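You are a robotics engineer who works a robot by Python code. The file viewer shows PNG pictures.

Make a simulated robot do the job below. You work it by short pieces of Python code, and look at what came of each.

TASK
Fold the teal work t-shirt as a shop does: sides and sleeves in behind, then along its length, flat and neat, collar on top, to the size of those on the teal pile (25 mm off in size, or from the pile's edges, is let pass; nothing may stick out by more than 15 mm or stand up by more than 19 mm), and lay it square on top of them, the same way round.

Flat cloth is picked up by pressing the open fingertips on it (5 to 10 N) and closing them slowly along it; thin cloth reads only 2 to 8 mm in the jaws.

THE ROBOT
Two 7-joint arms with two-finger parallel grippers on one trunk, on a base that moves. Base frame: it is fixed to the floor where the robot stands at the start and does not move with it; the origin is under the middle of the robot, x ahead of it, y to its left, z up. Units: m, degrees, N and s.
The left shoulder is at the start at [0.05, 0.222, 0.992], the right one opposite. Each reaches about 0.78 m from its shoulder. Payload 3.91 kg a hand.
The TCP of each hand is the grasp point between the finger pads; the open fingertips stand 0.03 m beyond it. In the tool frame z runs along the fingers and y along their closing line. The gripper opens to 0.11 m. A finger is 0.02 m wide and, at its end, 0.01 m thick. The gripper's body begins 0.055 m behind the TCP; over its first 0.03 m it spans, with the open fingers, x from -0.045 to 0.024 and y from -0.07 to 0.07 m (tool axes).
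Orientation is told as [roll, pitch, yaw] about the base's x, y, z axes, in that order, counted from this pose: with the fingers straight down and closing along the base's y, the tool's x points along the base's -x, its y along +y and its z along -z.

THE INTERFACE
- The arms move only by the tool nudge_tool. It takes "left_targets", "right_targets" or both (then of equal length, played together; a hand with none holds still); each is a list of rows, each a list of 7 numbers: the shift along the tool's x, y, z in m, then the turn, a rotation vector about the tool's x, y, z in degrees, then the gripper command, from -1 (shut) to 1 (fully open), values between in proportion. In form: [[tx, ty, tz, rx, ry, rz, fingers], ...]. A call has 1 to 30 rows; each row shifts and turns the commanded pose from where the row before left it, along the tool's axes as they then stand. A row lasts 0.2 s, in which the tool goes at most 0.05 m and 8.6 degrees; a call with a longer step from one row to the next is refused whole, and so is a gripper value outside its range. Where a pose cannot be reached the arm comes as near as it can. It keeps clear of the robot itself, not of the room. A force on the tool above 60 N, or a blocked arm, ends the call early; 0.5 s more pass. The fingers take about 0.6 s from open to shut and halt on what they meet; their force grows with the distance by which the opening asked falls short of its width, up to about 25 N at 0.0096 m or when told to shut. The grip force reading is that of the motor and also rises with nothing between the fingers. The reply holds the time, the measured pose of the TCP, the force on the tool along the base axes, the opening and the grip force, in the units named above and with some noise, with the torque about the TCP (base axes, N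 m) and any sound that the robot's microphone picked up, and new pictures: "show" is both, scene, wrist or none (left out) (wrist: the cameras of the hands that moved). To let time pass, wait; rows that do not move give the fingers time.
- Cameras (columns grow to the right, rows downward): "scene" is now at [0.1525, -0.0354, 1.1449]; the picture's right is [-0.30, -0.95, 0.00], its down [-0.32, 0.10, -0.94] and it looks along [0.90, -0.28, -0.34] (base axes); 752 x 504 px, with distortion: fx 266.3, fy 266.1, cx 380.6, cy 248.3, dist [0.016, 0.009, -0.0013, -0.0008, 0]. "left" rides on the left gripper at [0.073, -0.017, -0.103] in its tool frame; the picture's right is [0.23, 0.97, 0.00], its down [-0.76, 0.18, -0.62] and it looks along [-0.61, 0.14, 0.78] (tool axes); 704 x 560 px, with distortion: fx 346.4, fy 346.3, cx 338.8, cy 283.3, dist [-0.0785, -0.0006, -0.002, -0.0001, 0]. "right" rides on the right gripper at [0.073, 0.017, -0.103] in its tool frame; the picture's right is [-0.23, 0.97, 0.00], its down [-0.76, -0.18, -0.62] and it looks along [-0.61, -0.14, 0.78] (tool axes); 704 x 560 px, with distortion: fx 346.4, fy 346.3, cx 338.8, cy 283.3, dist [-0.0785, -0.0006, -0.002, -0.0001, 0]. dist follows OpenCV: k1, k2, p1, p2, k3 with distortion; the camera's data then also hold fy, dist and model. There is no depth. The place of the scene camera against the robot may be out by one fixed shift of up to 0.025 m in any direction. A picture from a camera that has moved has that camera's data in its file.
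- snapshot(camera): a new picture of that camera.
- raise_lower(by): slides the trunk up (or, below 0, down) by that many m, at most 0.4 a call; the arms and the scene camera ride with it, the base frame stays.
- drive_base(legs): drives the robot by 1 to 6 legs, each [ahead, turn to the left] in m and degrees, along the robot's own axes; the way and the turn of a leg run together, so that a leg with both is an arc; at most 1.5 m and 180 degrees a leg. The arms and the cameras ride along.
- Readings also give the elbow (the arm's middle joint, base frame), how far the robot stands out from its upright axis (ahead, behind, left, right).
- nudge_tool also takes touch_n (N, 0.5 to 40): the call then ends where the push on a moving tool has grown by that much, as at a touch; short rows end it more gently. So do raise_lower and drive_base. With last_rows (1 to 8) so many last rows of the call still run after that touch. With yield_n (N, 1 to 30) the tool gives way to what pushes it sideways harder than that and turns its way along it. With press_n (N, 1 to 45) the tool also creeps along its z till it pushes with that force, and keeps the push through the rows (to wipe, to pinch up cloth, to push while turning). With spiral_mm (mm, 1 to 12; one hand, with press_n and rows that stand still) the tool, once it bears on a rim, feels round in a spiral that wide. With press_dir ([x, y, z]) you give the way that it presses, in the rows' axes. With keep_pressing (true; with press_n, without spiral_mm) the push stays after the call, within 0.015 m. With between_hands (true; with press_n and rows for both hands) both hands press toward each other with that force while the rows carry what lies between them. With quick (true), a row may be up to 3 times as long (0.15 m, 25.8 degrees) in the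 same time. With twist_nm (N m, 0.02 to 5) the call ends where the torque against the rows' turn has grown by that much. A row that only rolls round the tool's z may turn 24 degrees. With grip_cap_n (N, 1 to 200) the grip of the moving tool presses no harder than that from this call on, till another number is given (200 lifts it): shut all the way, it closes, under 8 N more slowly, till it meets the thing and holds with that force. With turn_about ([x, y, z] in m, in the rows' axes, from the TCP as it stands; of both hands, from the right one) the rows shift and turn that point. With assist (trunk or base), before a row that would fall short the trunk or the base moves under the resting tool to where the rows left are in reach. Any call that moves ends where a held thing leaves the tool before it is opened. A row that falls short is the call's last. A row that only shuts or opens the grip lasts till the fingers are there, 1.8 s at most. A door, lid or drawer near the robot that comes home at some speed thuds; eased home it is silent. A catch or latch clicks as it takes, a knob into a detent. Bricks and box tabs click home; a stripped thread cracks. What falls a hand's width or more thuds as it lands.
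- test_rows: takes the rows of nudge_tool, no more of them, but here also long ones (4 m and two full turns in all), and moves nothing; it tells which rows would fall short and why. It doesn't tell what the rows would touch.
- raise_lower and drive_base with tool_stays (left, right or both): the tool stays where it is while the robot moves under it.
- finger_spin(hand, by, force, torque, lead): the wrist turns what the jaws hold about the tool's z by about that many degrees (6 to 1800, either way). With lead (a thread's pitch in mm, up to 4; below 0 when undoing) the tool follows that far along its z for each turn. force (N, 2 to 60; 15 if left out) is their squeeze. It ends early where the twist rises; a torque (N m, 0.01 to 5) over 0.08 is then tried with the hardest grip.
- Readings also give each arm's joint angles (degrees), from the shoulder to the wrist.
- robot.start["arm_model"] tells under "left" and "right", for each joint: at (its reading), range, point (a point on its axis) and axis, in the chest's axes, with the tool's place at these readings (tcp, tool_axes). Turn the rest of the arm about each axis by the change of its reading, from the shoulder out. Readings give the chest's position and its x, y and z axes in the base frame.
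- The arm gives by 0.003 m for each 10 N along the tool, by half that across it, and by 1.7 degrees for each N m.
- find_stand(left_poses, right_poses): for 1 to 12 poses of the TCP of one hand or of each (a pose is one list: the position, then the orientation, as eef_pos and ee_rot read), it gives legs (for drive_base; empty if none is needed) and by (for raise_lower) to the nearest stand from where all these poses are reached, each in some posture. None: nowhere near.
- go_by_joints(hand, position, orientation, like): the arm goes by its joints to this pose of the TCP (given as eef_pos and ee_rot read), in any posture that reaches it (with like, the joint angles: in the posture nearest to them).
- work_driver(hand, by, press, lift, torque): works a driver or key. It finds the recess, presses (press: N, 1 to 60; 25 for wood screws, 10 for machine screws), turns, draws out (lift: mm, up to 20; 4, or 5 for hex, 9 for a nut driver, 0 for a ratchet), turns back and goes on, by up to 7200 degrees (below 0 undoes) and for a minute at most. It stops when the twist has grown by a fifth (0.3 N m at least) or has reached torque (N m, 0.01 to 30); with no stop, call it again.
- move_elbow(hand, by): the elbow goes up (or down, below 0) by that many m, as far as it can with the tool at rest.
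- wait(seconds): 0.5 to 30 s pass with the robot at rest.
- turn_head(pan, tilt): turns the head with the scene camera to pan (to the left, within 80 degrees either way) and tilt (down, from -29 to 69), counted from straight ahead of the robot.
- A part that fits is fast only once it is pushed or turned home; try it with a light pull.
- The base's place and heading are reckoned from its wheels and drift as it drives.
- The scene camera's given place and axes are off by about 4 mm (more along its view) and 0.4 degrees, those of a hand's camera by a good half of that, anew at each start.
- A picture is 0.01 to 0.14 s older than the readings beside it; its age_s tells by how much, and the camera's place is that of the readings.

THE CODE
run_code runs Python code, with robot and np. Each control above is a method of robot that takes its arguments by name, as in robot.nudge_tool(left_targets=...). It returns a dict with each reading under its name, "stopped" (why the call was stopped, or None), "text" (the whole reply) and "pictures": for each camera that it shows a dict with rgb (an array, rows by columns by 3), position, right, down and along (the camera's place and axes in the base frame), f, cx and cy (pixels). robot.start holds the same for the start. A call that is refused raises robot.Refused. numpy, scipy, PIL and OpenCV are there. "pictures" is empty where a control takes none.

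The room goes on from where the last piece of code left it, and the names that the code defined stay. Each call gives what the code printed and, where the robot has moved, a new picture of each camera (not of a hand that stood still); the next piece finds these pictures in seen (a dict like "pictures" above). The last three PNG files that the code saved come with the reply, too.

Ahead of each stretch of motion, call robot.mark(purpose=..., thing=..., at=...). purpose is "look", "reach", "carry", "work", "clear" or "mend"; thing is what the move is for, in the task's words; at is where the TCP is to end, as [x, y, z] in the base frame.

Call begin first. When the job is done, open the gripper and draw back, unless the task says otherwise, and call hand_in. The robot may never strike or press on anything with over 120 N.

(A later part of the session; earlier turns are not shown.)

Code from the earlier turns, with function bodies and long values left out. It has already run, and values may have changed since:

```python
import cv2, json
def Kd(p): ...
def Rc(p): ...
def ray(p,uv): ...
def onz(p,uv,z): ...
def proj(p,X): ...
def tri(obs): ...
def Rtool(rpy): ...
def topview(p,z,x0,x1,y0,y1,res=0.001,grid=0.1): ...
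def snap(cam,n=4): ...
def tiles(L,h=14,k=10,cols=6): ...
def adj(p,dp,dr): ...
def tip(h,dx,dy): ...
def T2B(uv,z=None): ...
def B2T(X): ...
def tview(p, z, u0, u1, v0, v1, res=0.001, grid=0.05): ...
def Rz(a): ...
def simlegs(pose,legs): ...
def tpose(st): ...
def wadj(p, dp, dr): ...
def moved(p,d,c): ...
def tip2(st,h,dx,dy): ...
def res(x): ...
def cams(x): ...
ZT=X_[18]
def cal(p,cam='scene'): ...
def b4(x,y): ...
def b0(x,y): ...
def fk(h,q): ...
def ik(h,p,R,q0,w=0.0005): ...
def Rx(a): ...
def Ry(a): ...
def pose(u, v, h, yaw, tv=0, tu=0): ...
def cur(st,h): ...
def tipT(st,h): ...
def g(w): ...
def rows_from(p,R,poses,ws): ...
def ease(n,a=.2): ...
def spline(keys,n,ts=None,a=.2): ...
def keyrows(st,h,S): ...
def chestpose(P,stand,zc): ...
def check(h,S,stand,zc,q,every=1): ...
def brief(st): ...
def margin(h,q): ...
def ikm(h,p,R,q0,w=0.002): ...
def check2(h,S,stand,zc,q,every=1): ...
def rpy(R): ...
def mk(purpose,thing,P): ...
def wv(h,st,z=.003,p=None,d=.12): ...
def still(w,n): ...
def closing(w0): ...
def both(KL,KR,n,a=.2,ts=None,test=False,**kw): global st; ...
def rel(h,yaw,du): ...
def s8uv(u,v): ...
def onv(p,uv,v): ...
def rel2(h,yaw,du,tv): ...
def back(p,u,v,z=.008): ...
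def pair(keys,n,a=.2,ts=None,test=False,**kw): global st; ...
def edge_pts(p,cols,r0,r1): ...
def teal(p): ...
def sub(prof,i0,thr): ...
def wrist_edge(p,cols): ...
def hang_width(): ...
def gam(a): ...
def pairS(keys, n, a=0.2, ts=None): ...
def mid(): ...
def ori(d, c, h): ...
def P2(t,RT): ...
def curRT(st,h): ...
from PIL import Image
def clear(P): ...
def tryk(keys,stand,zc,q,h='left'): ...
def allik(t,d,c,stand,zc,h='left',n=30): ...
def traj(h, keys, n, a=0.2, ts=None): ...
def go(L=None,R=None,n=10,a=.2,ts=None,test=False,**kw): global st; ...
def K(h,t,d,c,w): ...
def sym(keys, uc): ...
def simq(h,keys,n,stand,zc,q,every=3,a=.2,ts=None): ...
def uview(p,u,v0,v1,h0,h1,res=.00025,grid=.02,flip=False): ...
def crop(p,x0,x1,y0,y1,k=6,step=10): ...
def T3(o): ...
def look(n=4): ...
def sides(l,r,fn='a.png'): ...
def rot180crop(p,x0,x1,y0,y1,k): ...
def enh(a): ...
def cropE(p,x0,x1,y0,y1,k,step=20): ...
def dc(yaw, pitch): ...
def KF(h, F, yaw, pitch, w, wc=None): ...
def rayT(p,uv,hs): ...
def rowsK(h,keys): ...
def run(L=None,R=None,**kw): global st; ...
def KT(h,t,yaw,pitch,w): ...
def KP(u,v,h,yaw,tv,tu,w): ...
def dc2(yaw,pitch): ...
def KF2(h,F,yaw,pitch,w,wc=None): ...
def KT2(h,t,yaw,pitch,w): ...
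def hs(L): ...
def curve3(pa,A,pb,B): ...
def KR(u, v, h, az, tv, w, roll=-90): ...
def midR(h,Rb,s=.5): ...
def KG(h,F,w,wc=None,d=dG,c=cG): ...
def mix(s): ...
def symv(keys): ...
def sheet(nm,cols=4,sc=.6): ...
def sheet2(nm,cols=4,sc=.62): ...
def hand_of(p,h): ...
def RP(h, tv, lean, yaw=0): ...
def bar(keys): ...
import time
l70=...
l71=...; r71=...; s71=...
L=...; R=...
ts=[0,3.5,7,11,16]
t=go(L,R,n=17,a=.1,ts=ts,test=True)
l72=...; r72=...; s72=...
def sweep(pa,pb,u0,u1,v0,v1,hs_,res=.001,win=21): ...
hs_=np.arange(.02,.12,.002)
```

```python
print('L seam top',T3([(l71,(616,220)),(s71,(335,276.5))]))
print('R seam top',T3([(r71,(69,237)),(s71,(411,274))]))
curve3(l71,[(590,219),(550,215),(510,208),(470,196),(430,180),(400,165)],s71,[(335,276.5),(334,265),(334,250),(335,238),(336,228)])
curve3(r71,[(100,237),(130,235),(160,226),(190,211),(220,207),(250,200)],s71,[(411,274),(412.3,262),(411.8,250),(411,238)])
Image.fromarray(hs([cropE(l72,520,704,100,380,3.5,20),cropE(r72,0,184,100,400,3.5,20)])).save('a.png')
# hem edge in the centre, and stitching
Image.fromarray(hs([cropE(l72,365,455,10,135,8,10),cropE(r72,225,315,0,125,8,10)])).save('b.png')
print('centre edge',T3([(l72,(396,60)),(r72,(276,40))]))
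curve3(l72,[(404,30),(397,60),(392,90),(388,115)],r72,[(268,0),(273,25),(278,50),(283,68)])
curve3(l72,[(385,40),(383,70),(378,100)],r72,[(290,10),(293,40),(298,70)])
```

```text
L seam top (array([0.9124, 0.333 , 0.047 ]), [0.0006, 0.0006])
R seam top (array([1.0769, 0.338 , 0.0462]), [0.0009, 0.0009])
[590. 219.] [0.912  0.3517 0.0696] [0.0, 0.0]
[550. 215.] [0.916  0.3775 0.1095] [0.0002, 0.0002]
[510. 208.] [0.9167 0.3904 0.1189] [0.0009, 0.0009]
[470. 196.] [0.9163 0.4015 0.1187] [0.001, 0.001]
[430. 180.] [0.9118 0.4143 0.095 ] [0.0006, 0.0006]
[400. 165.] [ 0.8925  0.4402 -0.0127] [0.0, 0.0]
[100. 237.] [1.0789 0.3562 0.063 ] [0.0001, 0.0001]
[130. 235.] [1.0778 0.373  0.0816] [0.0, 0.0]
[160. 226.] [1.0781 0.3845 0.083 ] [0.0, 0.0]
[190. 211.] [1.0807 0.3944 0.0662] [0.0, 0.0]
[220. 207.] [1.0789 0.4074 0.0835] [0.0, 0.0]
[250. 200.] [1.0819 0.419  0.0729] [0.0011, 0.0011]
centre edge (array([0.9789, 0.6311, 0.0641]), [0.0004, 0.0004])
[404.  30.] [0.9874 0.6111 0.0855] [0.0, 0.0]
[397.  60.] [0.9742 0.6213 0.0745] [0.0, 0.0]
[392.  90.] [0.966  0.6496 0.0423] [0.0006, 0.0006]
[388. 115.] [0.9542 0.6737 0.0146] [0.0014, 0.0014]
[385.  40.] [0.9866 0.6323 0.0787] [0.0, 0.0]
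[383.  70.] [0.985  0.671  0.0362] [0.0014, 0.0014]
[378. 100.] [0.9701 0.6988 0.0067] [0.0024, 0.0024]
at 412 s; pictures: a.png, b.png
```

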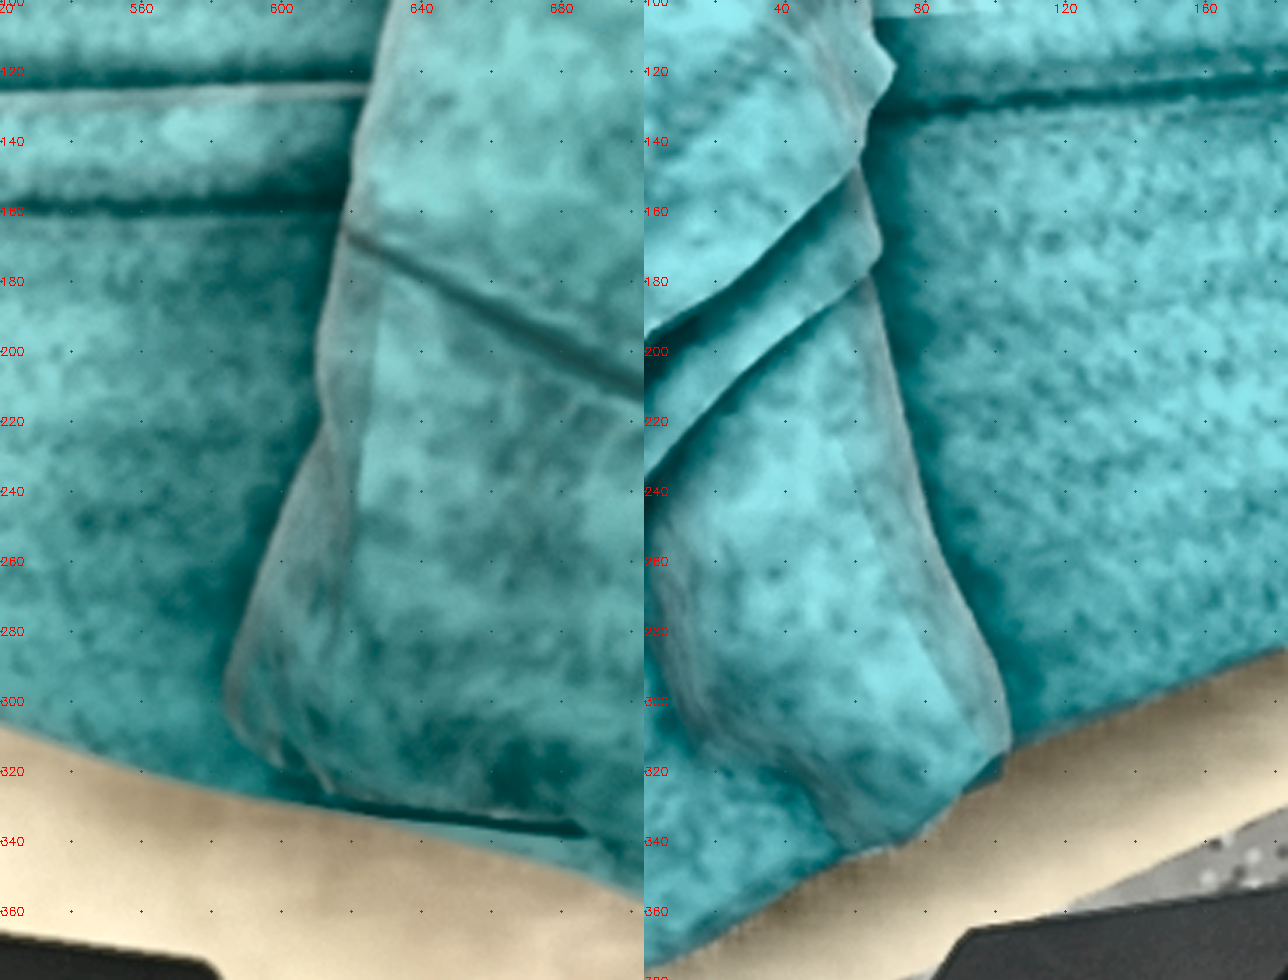

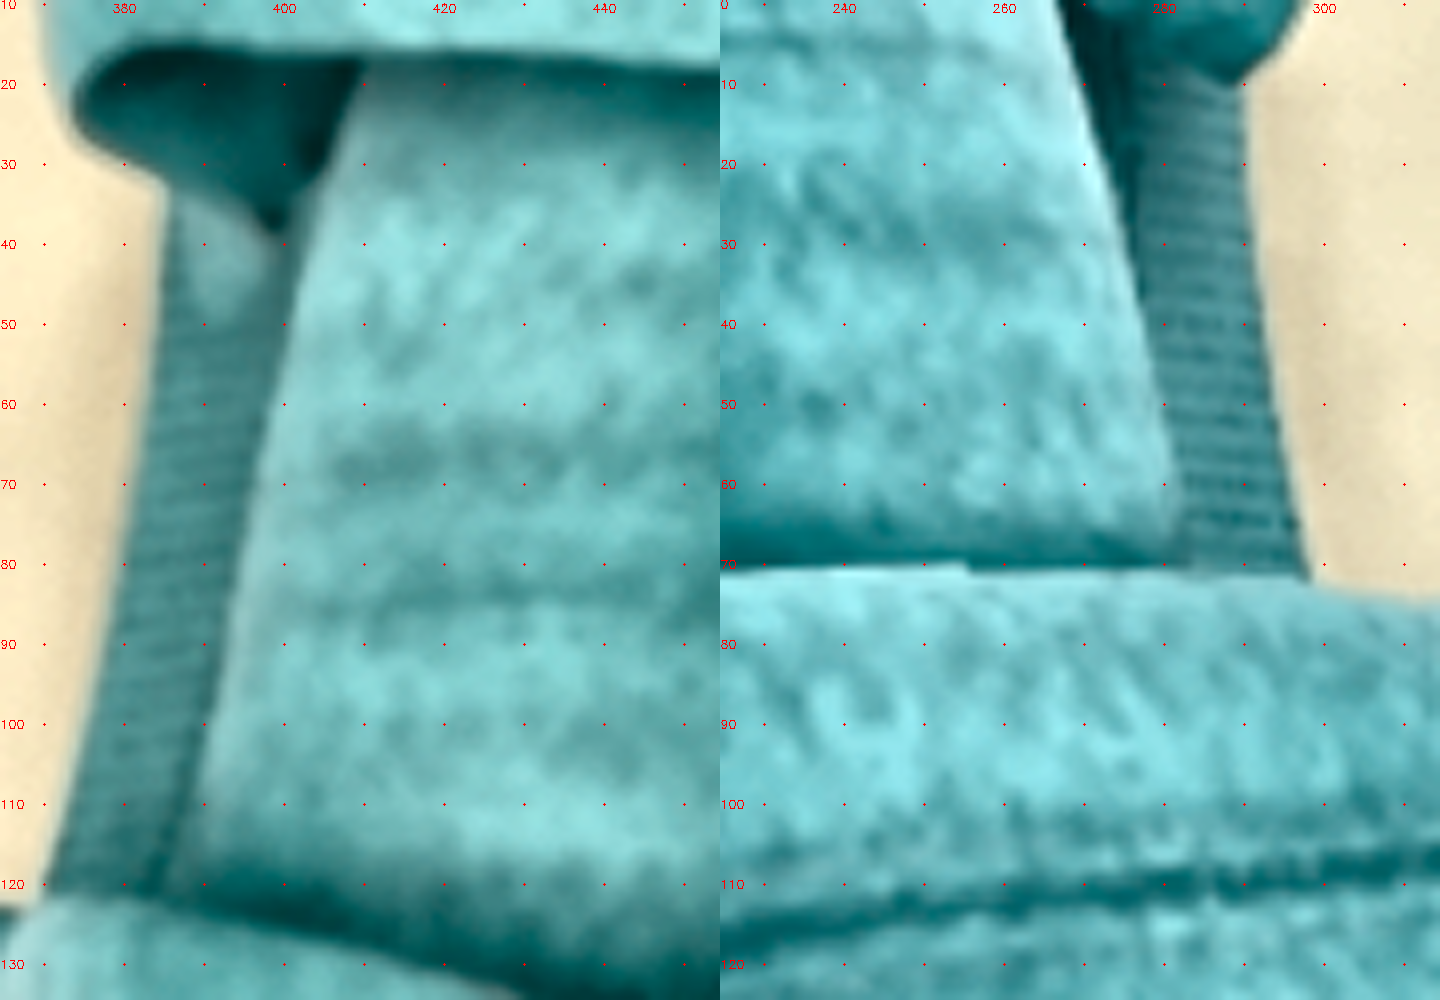

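```python
def KN(h,N,tv,ln,w,wc=None):
    # key by the tip N of the near finger's pad
    R=RP(h,tv,ln); c=RP('left',tv,ln)[:,1]*(np.array([1,1,1]) if h=='left' else np.array([-1,1,1]))
    return (np.array(N,float)-c*(w if wc is None else wc)/2,R,w)
NL=np.array([.879,.440,.058]); NR=np.array([1.099,.443,.058])
L=[KN('left',NL+[-.003,.025,.085],24,10,.045),KN('left',NL+[0,-.004,.04],11,5,.05),KN('left',NL,10,4,.05)]
R=[KN('right',NR+[.003,.025,.085],24,10,.045),KN('right',NR+[0,-.004,.04],11,5,.05),KN('right',NR,10,4,.05)]
ts=[0,6,10,14]
t=go(L,R,n=15,a=.2,ts=ts,test=True); print(t)
if 'every row' in t:
    mk('mend','chest line of the teal work t-shirt',P2(*R[-1][:2]))
    go(L,R,n=15,a=.2,ts=ts)
    l73,r73,s73=look(4)
    Image.fromarray(hs([cropE(l73,180,520,40,340,2.6,20),cropE(r73,160,500,40,340,2.6,20)])).save('a.png')
```

```text
left_targets max step 0.017 5.7
right_targets max step 0.018 5.7
every row is in reach
t 416.3 stopped None stand [ 0.9941 -0.1339 89.1803] chest z 1.2317
left tip [0.8792 0.465  0.0626] F [ 0.3134 -0.8437  1.7   ] w 0.0482 0.0 [76.4, 17.8, -97.2, 55.4, -98.1, 62.6, -49.2]
right tip [1.0981 0.4674 0.0625] F [-0.6481 -1.4142  2.1   ] w 0.0486 0.4 [75.5, 13.5, -95.3, 50.4, -98.5, 64.0, -51.8]
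["left joints allow a turn about the tool's z of: [120.0, -220.0]", "right joints allow a turn about the tool's z of: [220.0, -120.0]"]
at 418 s; pictures: scene, right, left, a.png
```

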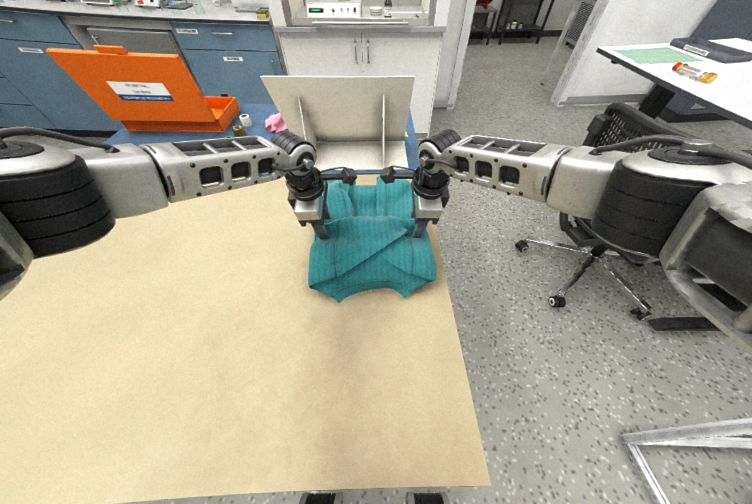

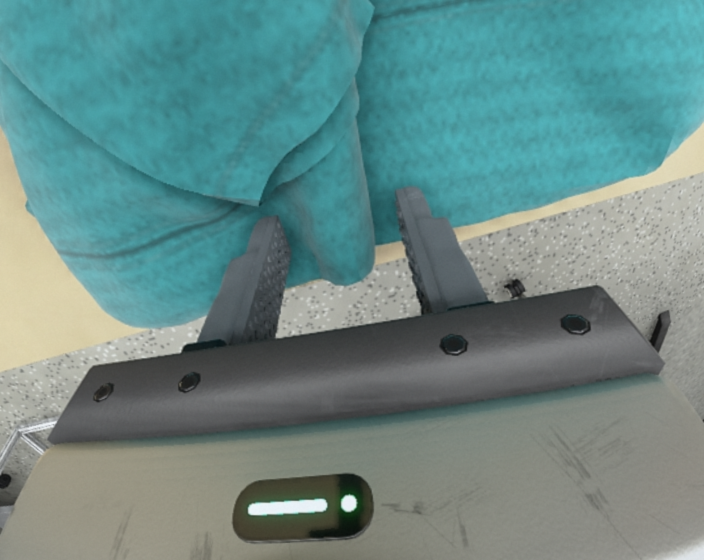

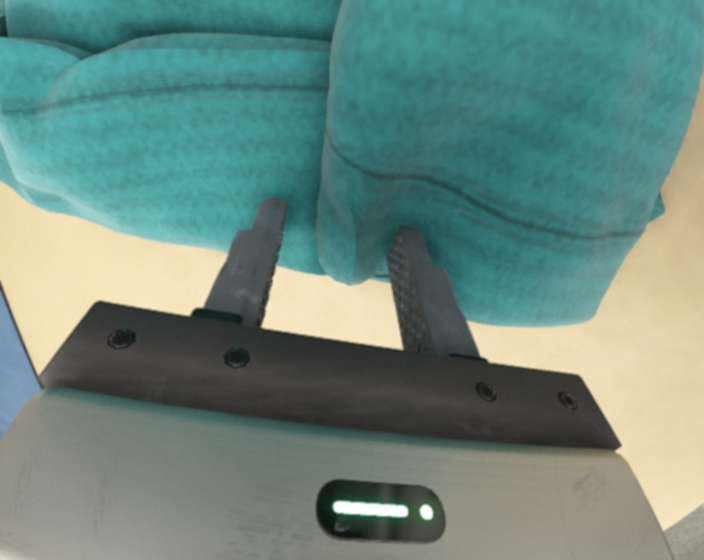

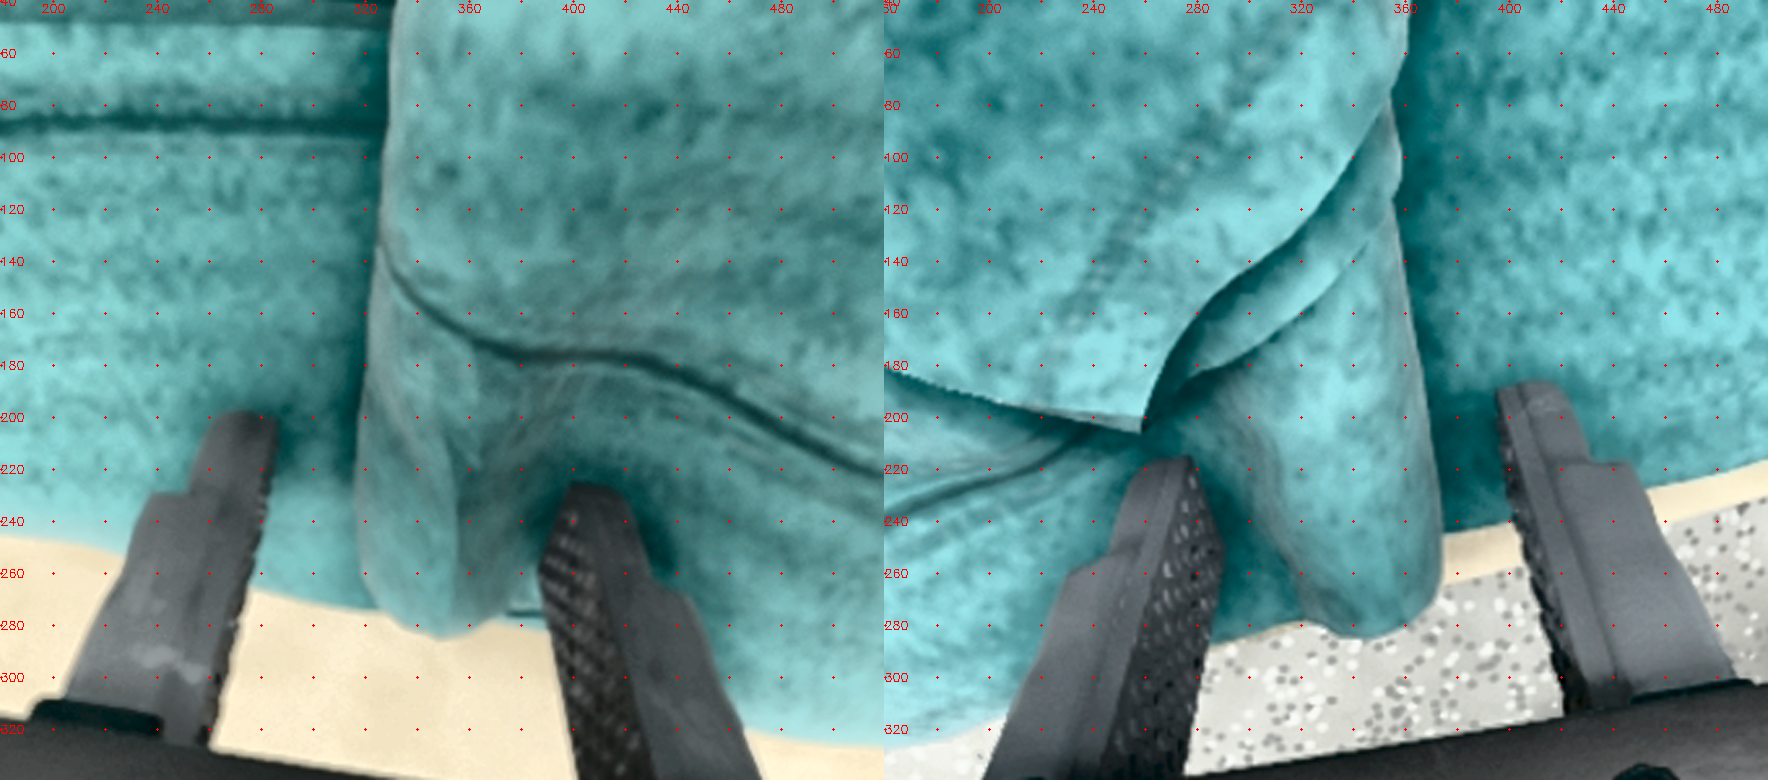

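```python
NL=np.array([.879,.441,.0555]); NR=np.array([1.099,.444,.054])
seq=((.043,.048),(.036,.043),(.029,.036),(.023,.029),(.017,.023),(.012,.017),(0,.012),(0,.008),(0,.008))
L=[KN('left',NL,10,4,w,wc) for w,wc in seq]; R=[KN('right',NR,10,4,w,wc) for w,wc in seq]
mk('mend','chest line of the teal work t-shirt',P2(*R[-1][:2]))
run(L,R)
l74,r74,s74=look(4)
Image.fromarray(hs([cropE(l74,180,520,40,340,2.6,20),cropE(r74,160,500,40,340,2.6,20)])).save('a.png')
```

```text
t 419.7 stopped None stand [ 0.9941 -0.1339 89.1803] chest z 1.2318
left tip [0.8783 0.4466 0.0566] F [0.9319 2.3731 2.5   ] w 0.0079 10.0 [76.2, 20.4, -98.4, 61.6, -99.8, 62.6, -44.8]
right tip [1.0983 0.4506 0.0572] F [-1.918   4.3013  6.4   ] w 0.0088 12.8 [75.3, 17.1, -96.6, 58.6, -101.2, 62.7, -46.3]
["left joints allow a turn about the tool's z of: [120.0, -220.0]", "right joints allow a turn about the tool's z of: [220.0, -120.0]"]
at 420 s; pictures: scene, right, left, a.png
```

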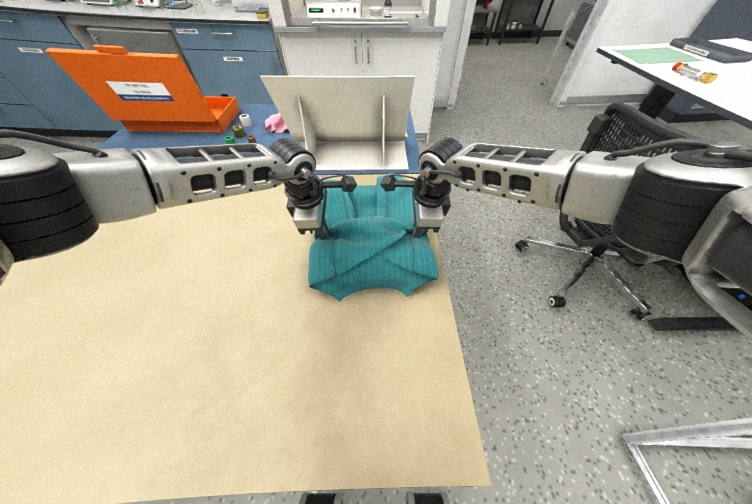

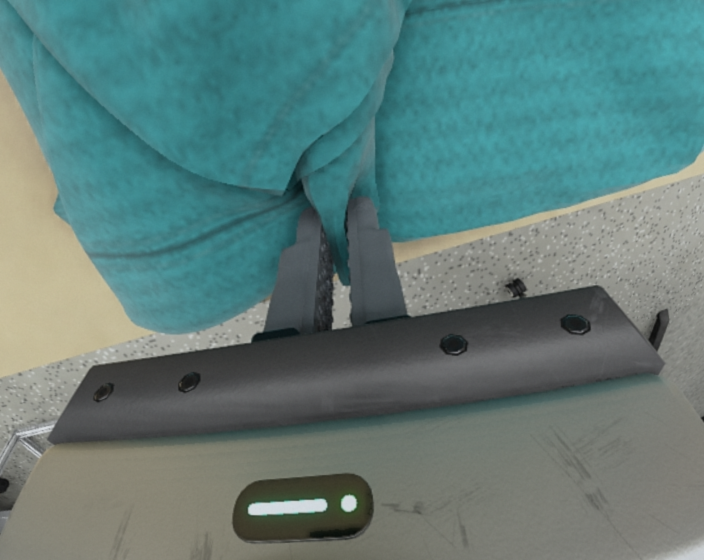

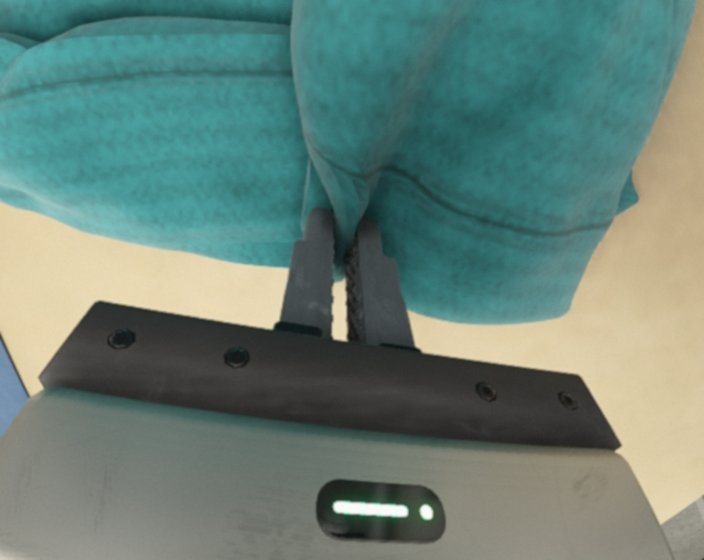

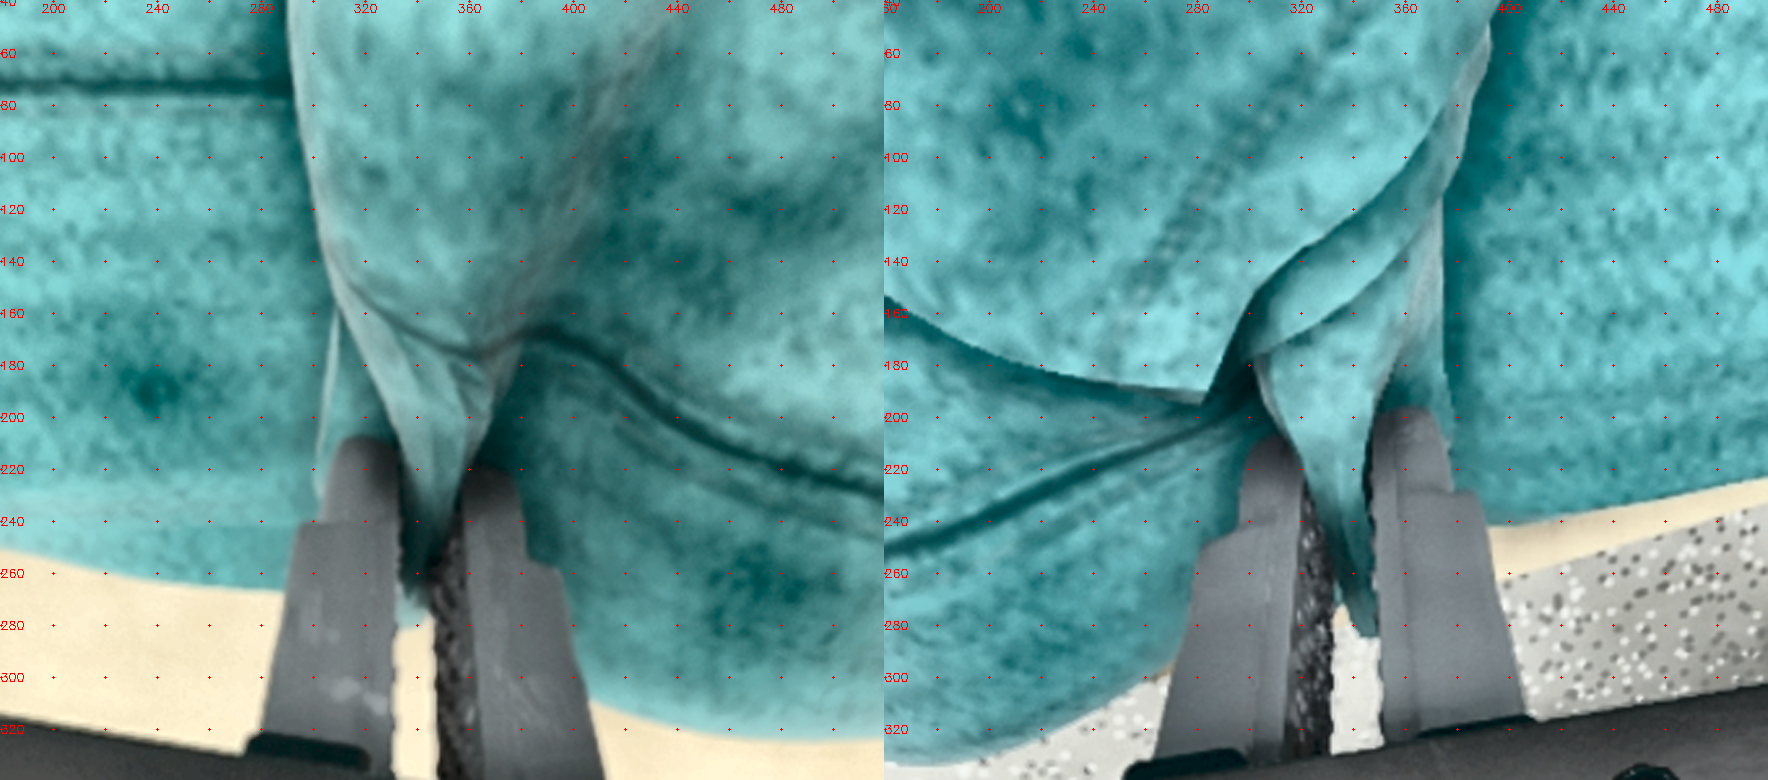

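```python
L,R=bar([(.989,.1105,.425,-.004,.115,12,5,0),(.989,.111,.385,-.004,.215,20,6,0),(.988,.111,.385,-.004,.335,34,7,0)])
t=go(L,R,n=16,a=.25,test=True); print(t)
if 'every row' in t:
    mk('mend','lower half of the teal work t-shirt',P2(np.array([1.093,.69,.52]),RP('right',84,7)))
    go(L,R,n=16,a=.25)
    l75,r75,s75=look(4)
    Image.fromarray(cropE(s75,260,490,90,320,5,20)).save('a.png')
    Image.fromarray(np.hstack([enh(gam(l75['rgb'])),enh(gam(r75['rgb']))])).save('b.png')
    Image.fromarray(np.hstack([gam(tview(p,ZT+0.045,0.78,1.2,0.28,0.78,res=0.0008)) for p in (l75,r75)])).save('c.png')
```

```text
left_targets max step 0.025 2.5
right_targets max step 0.025 2.4
every row is in reach
t 424.1 stopped None stand [ 0.9941 -0.1339 89.1803] chest z 1.2317
left tip [0.8792 0.3821 0.3335] F [ 0.5116 -1.0901 -1.2   ] w 0.0075 8.5 [102.7, 42.2, -89.1, 112.4, -107.6, 77.5, -19.0]
right tip [1.0991 0.3892 0.3328] F [-0.7955  0.1312 -0.5   ] w 0.0077 10.8 [102.7, 38.6, -89.5, 108.4, -106.6, 76.7, -20.2]
["left joints allow a turn about the tool's z of: [150.0, -210.0]", "right joints allow a turn about the tool's z of: [210.0, -150.0]"]
at 425 s; pictures: scene, right, left, a.png, b.png, c.png
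```

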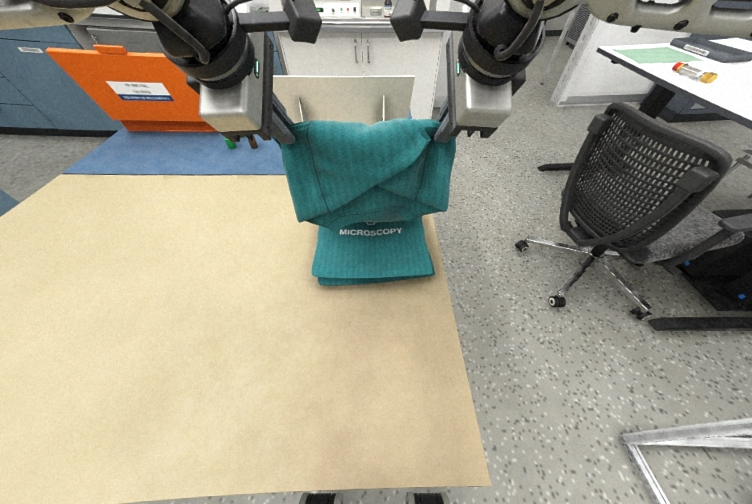

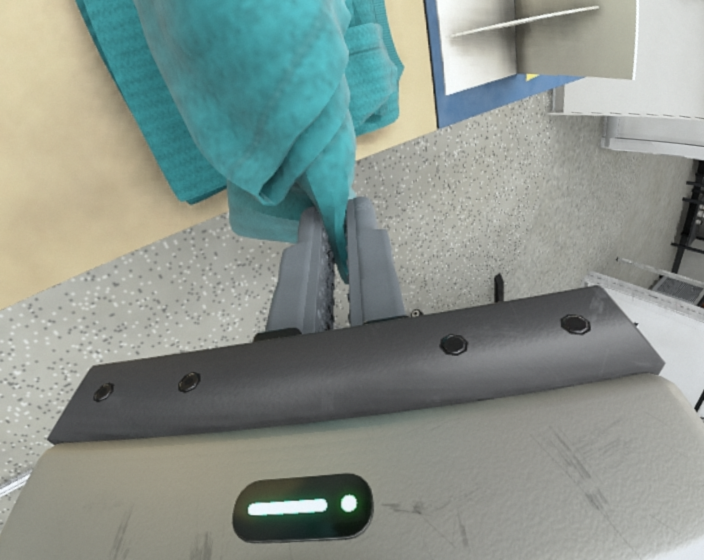

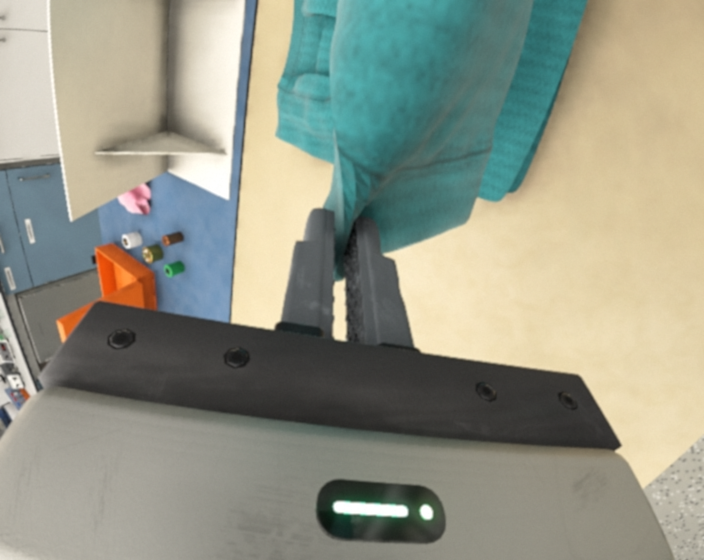

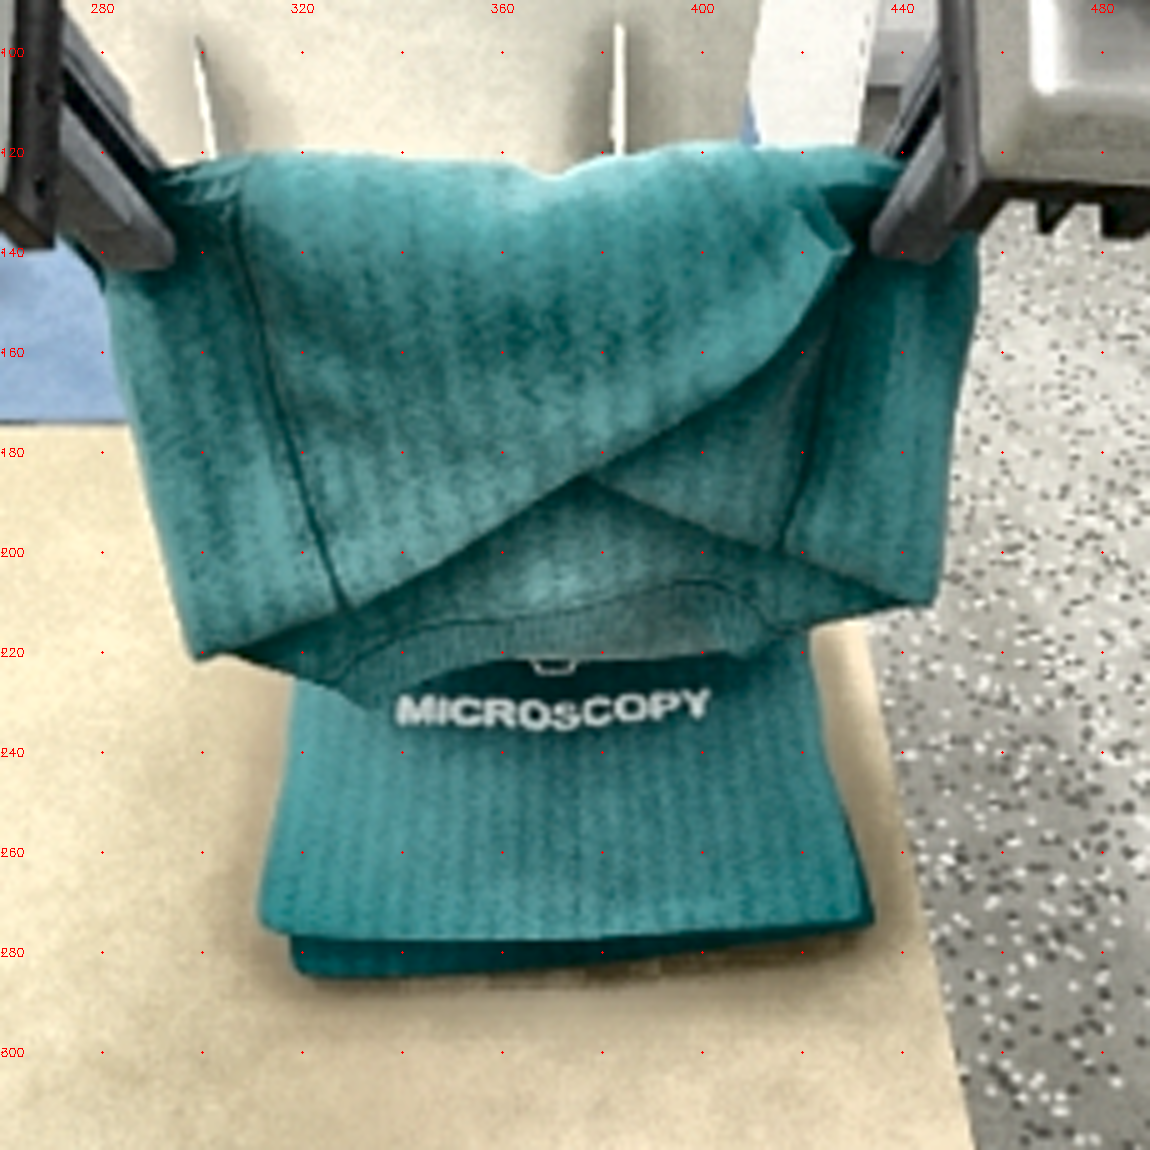

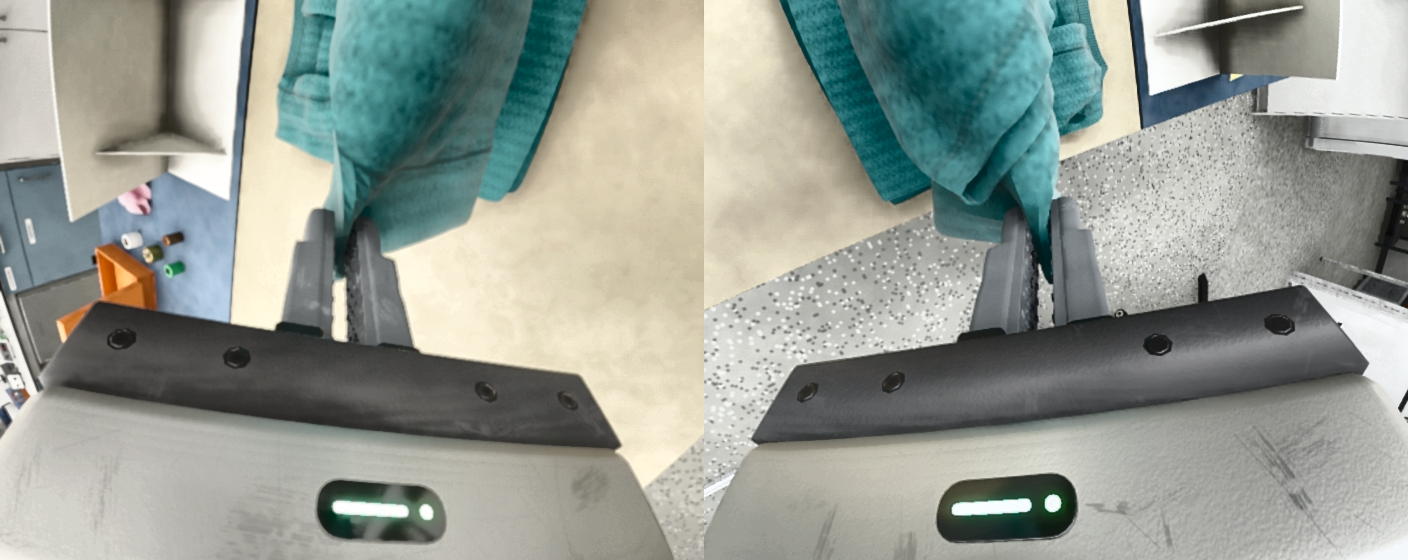

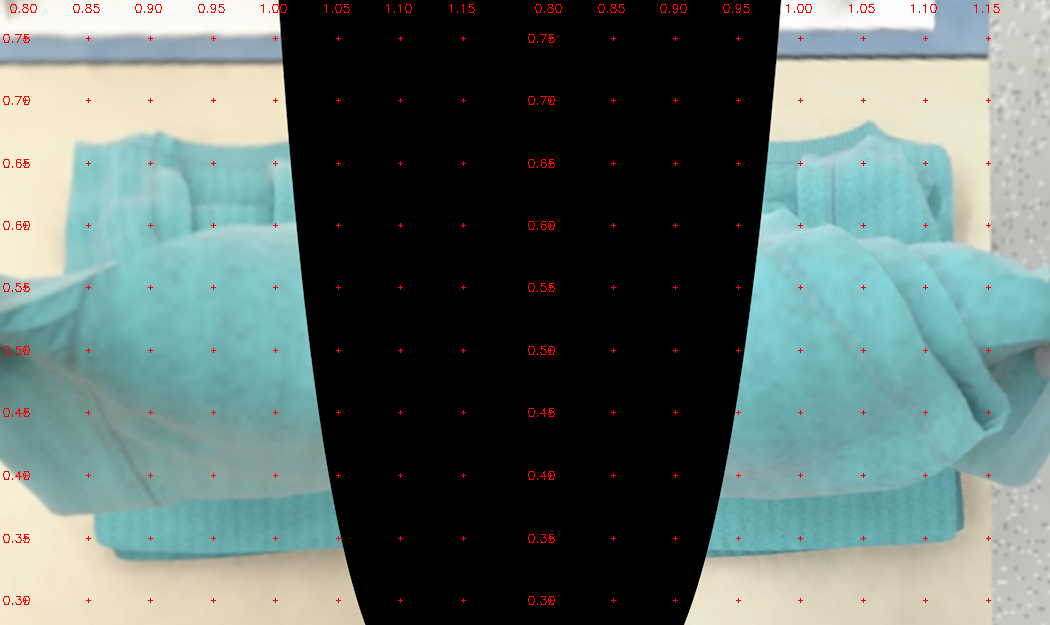

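```python
l75,r75,s75=look(12)
def rotc(p,x0,x1,y0,y1,k,rot):
    a=cv2.resize(enh(gam(p['rgb'][y0:y1,x0:x1])),None,fx=k,fy=k,interpolation=cv2.INTER_CUBIC); return np.ascontiguousarray(np.rot90(a,rot))
Image.fromarray(np.vstack([np.hstack([rotc(l75,262,352,0,175,5.3,-1),rotc(r75,335,425,0,175,5.3,1)]),
   np.hstack([cv2.resize(enh(gam(tview(p,ZT+0.045,u0,u0+.22,0.58,0.70,res=0.00025,grid=.02))),(928,506)) for p,u0 in ((l75,.81),(r75,.94))])])).save('a.png')
for p in (l75,r75): print(B2T(p['position'])-[0,0,ZT])
```

```text
[0.9353 0.317  0.4598]
[1.0449 0.3269 0.4594]
at 425 s; pictures: a.png
```

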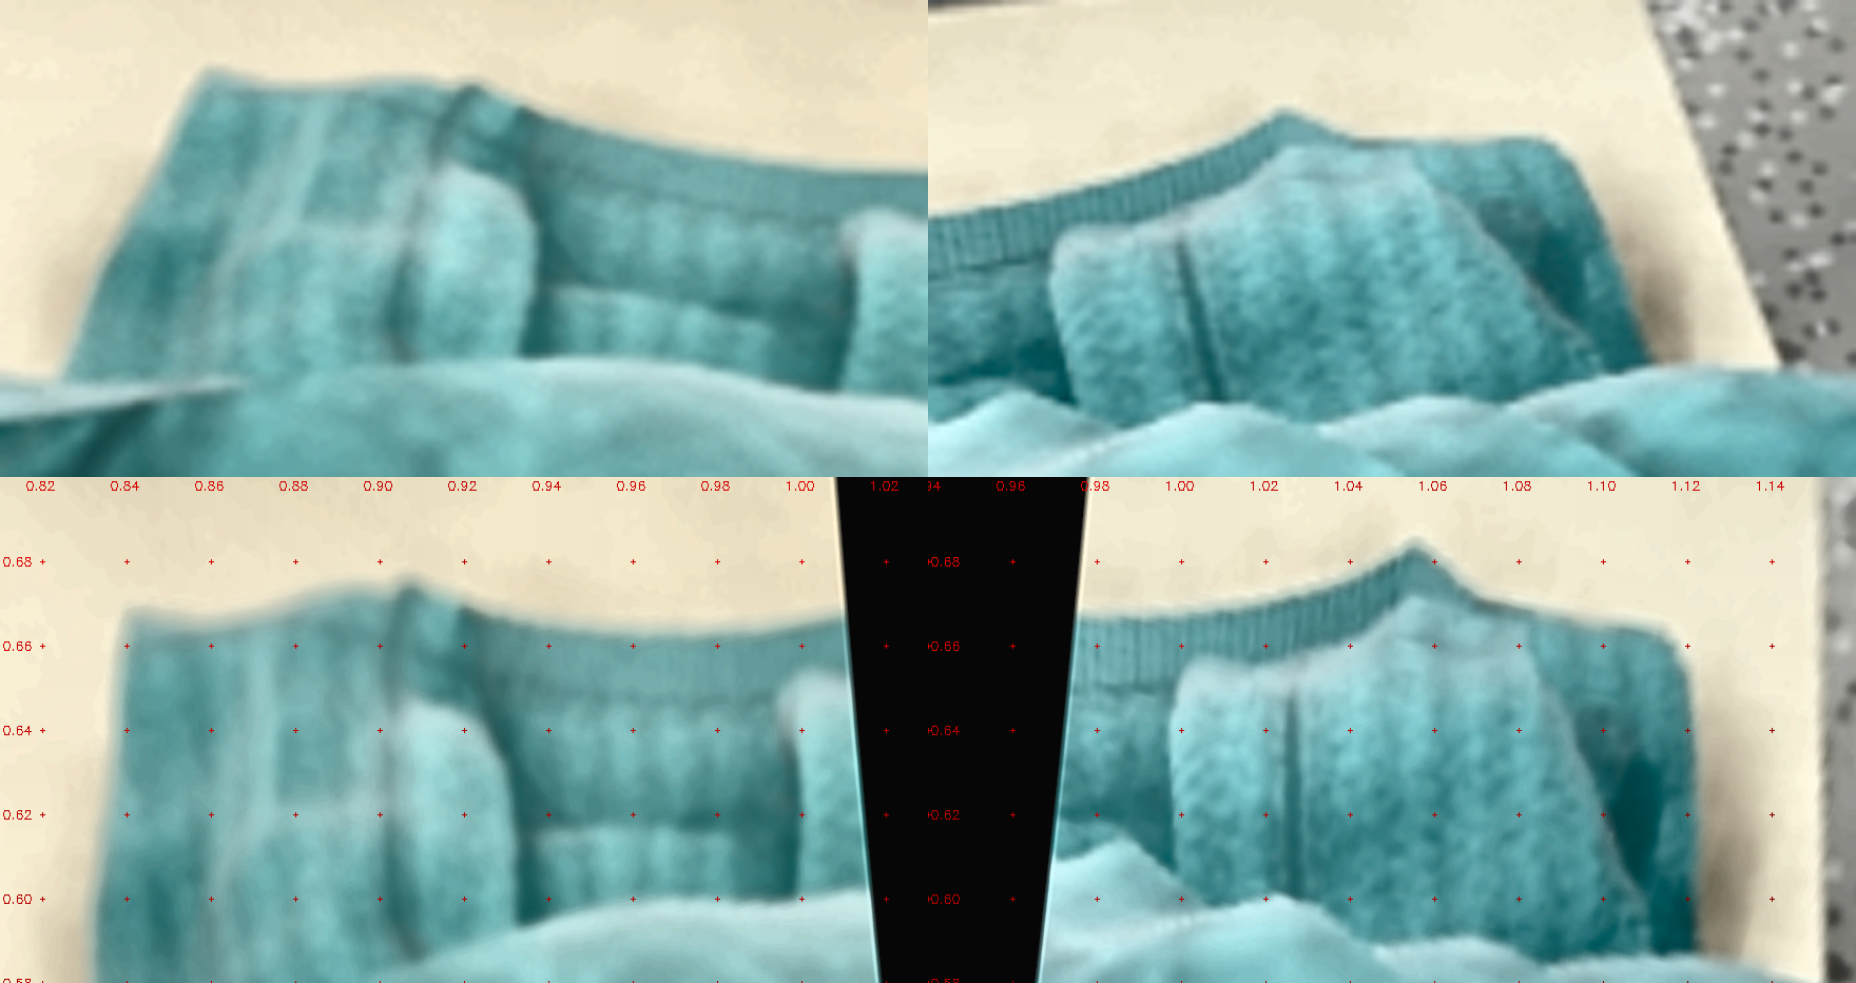

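```python
L,R=bar([(.985,.111,.48,-.004,.42,52,7,0),(.983,.111,.58,-.004,.505,70,7,0),(.982,.111,.66,-.004,.53,82,7,0),(.982,.111,.696,-.004,.512,87,7,0)])
t=go(L,R,n=24,a=.3,test=True); print(t)
if 'every row' in t:
    mk('mend','lower half of the teal work t-shirt',P2(*R[-1][:2]))
    go(L,R,n=24,a=.3)
    time.sleep(2)
    l76,r76,s76=look(6)
    Image.fromarray(cropE(s76,280,460,0,220,5.5,20)).save('a.png')
```

```text
left_targets max step 0.021 3.0
right_targets max step 0.021 3.1
every row is in reach
t 430.7 stopped None stand [ 0.9941 -0.1339 89.1803] chest z 1.2328
left tip [0.8705 0.6939 0.5114] F [-0.6614 -1.9526 -3.5   ] w 0.0068 7.3 [97.9, 11.5, -86.0, 37.3, -147.8, 23.6, -32.6]
right tip [1.0928 0.6982 0.511 ] F [ 0.6617 -1.7811 -0.8   ] w 0.0077 9.5 [98.3, 2.3, -87.2, 25.3, -142.6, 19.5, -37.2]
["left joints allow a turn about the tool's z of: [190.0, -230.0]", "right joints allow a turn about the tool's z of: [230.0, -170.0]"]
at 432 s; pictures: scene, right, left, a.png
```

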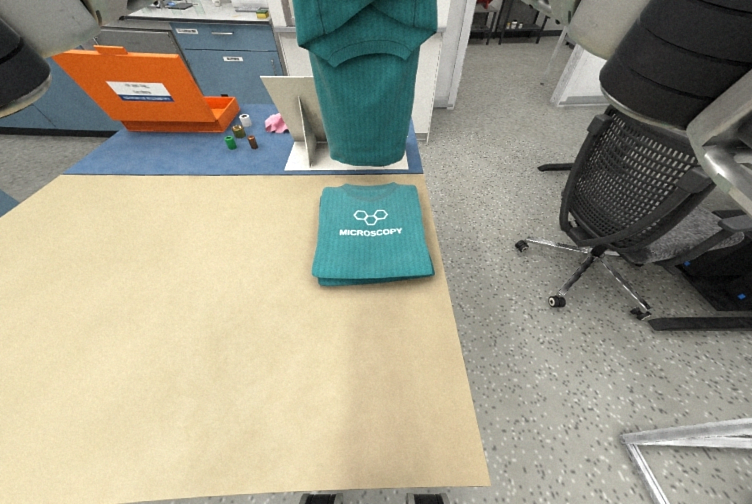

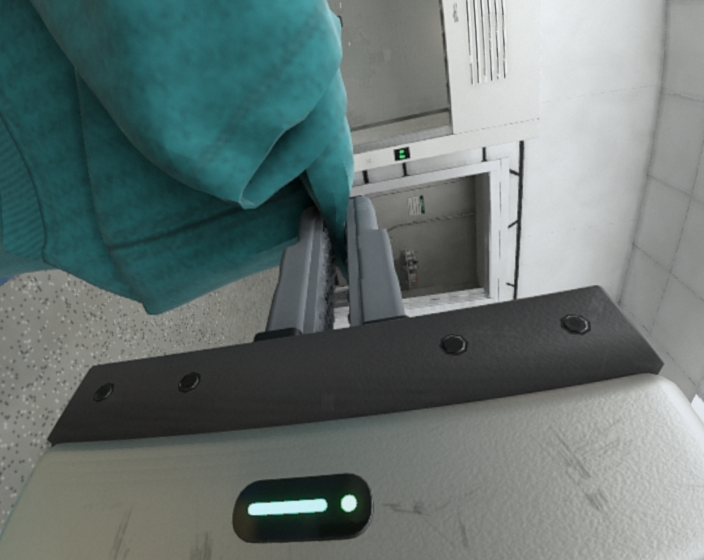

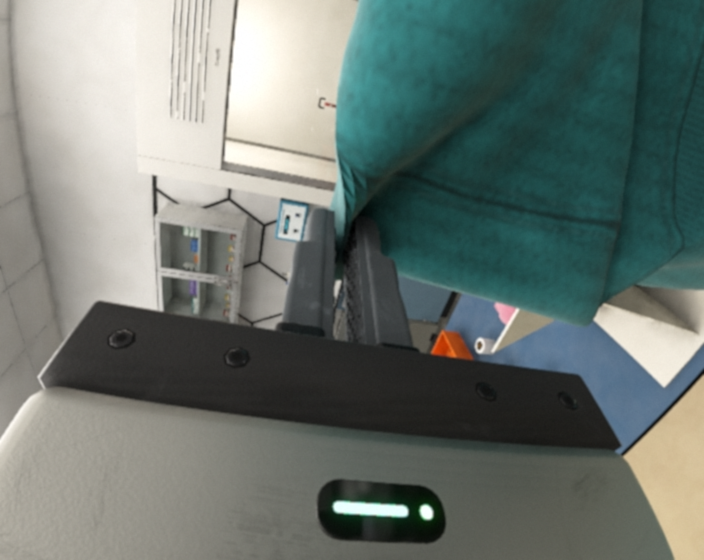

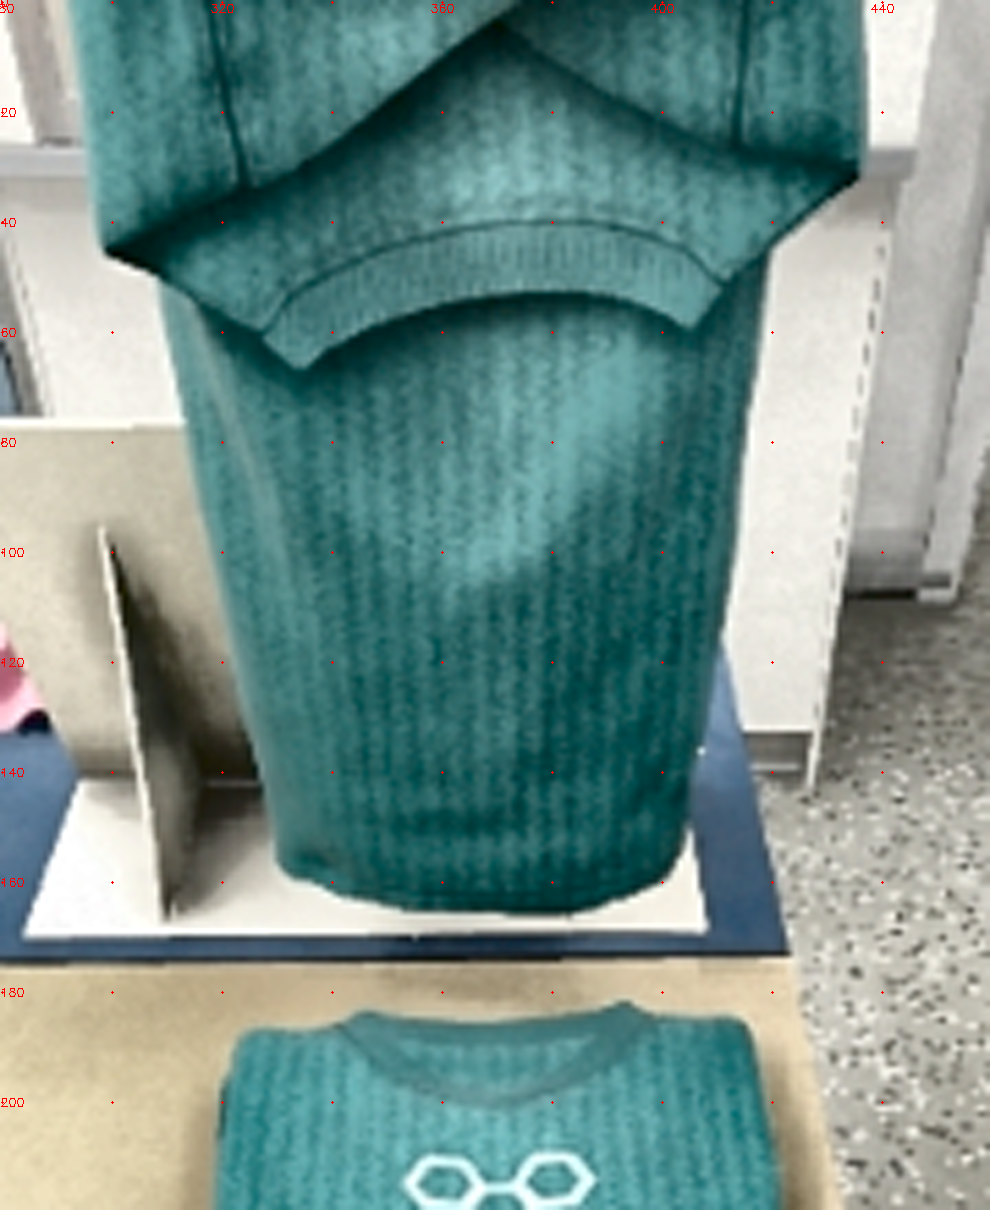

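```python
L,R=bar([(.982,.111,.699,-.004,.453,86,7,0)])
t=go(L,R,n=7,a=.45,test=True); print(t)
if 'every row' in t:
    mk('mend','lower half of the teal work t-shirt',P2(*R[-1][:2]))
    go(L,R,n=7,a=.45)
    time.sleep(1)
    l77,r77,s77=look(6)
    Image.fromarray(cropE(s77,280,460,20,240,5.5,20)).save('a.png')
```

```text
left_targets max step 0.013 0.2
right_targets max step 0.013 0.2
every row is in reach
t 433.4 stopped None stand [ 0.9941 -0.1339 89.1803] chest z 1.2329
left tip [0.8707 0.6971 0.4533] F [ 1.8991 -2.8148 -2.8   ] w 0.0068 7.7 [91.3, 12.3, -83.4, 39.3, -161.0, 22.5, -23.3]
right tip [1.0931 0.7011 0.4526] F [ 1.4438 -2.4506 -0.4   ] w 0.0077 9.7 [92.6, 3.8, -86.3, 28.4, -156.3, 18.8, -25.5]
["left joints allow a turn about the tool's z of: [210.0, -210.0]", "right joints allow a turn about the tool's z of: [220.0, -200.0]"]
at 435 s; pictures: scene, right, left, a.png
```

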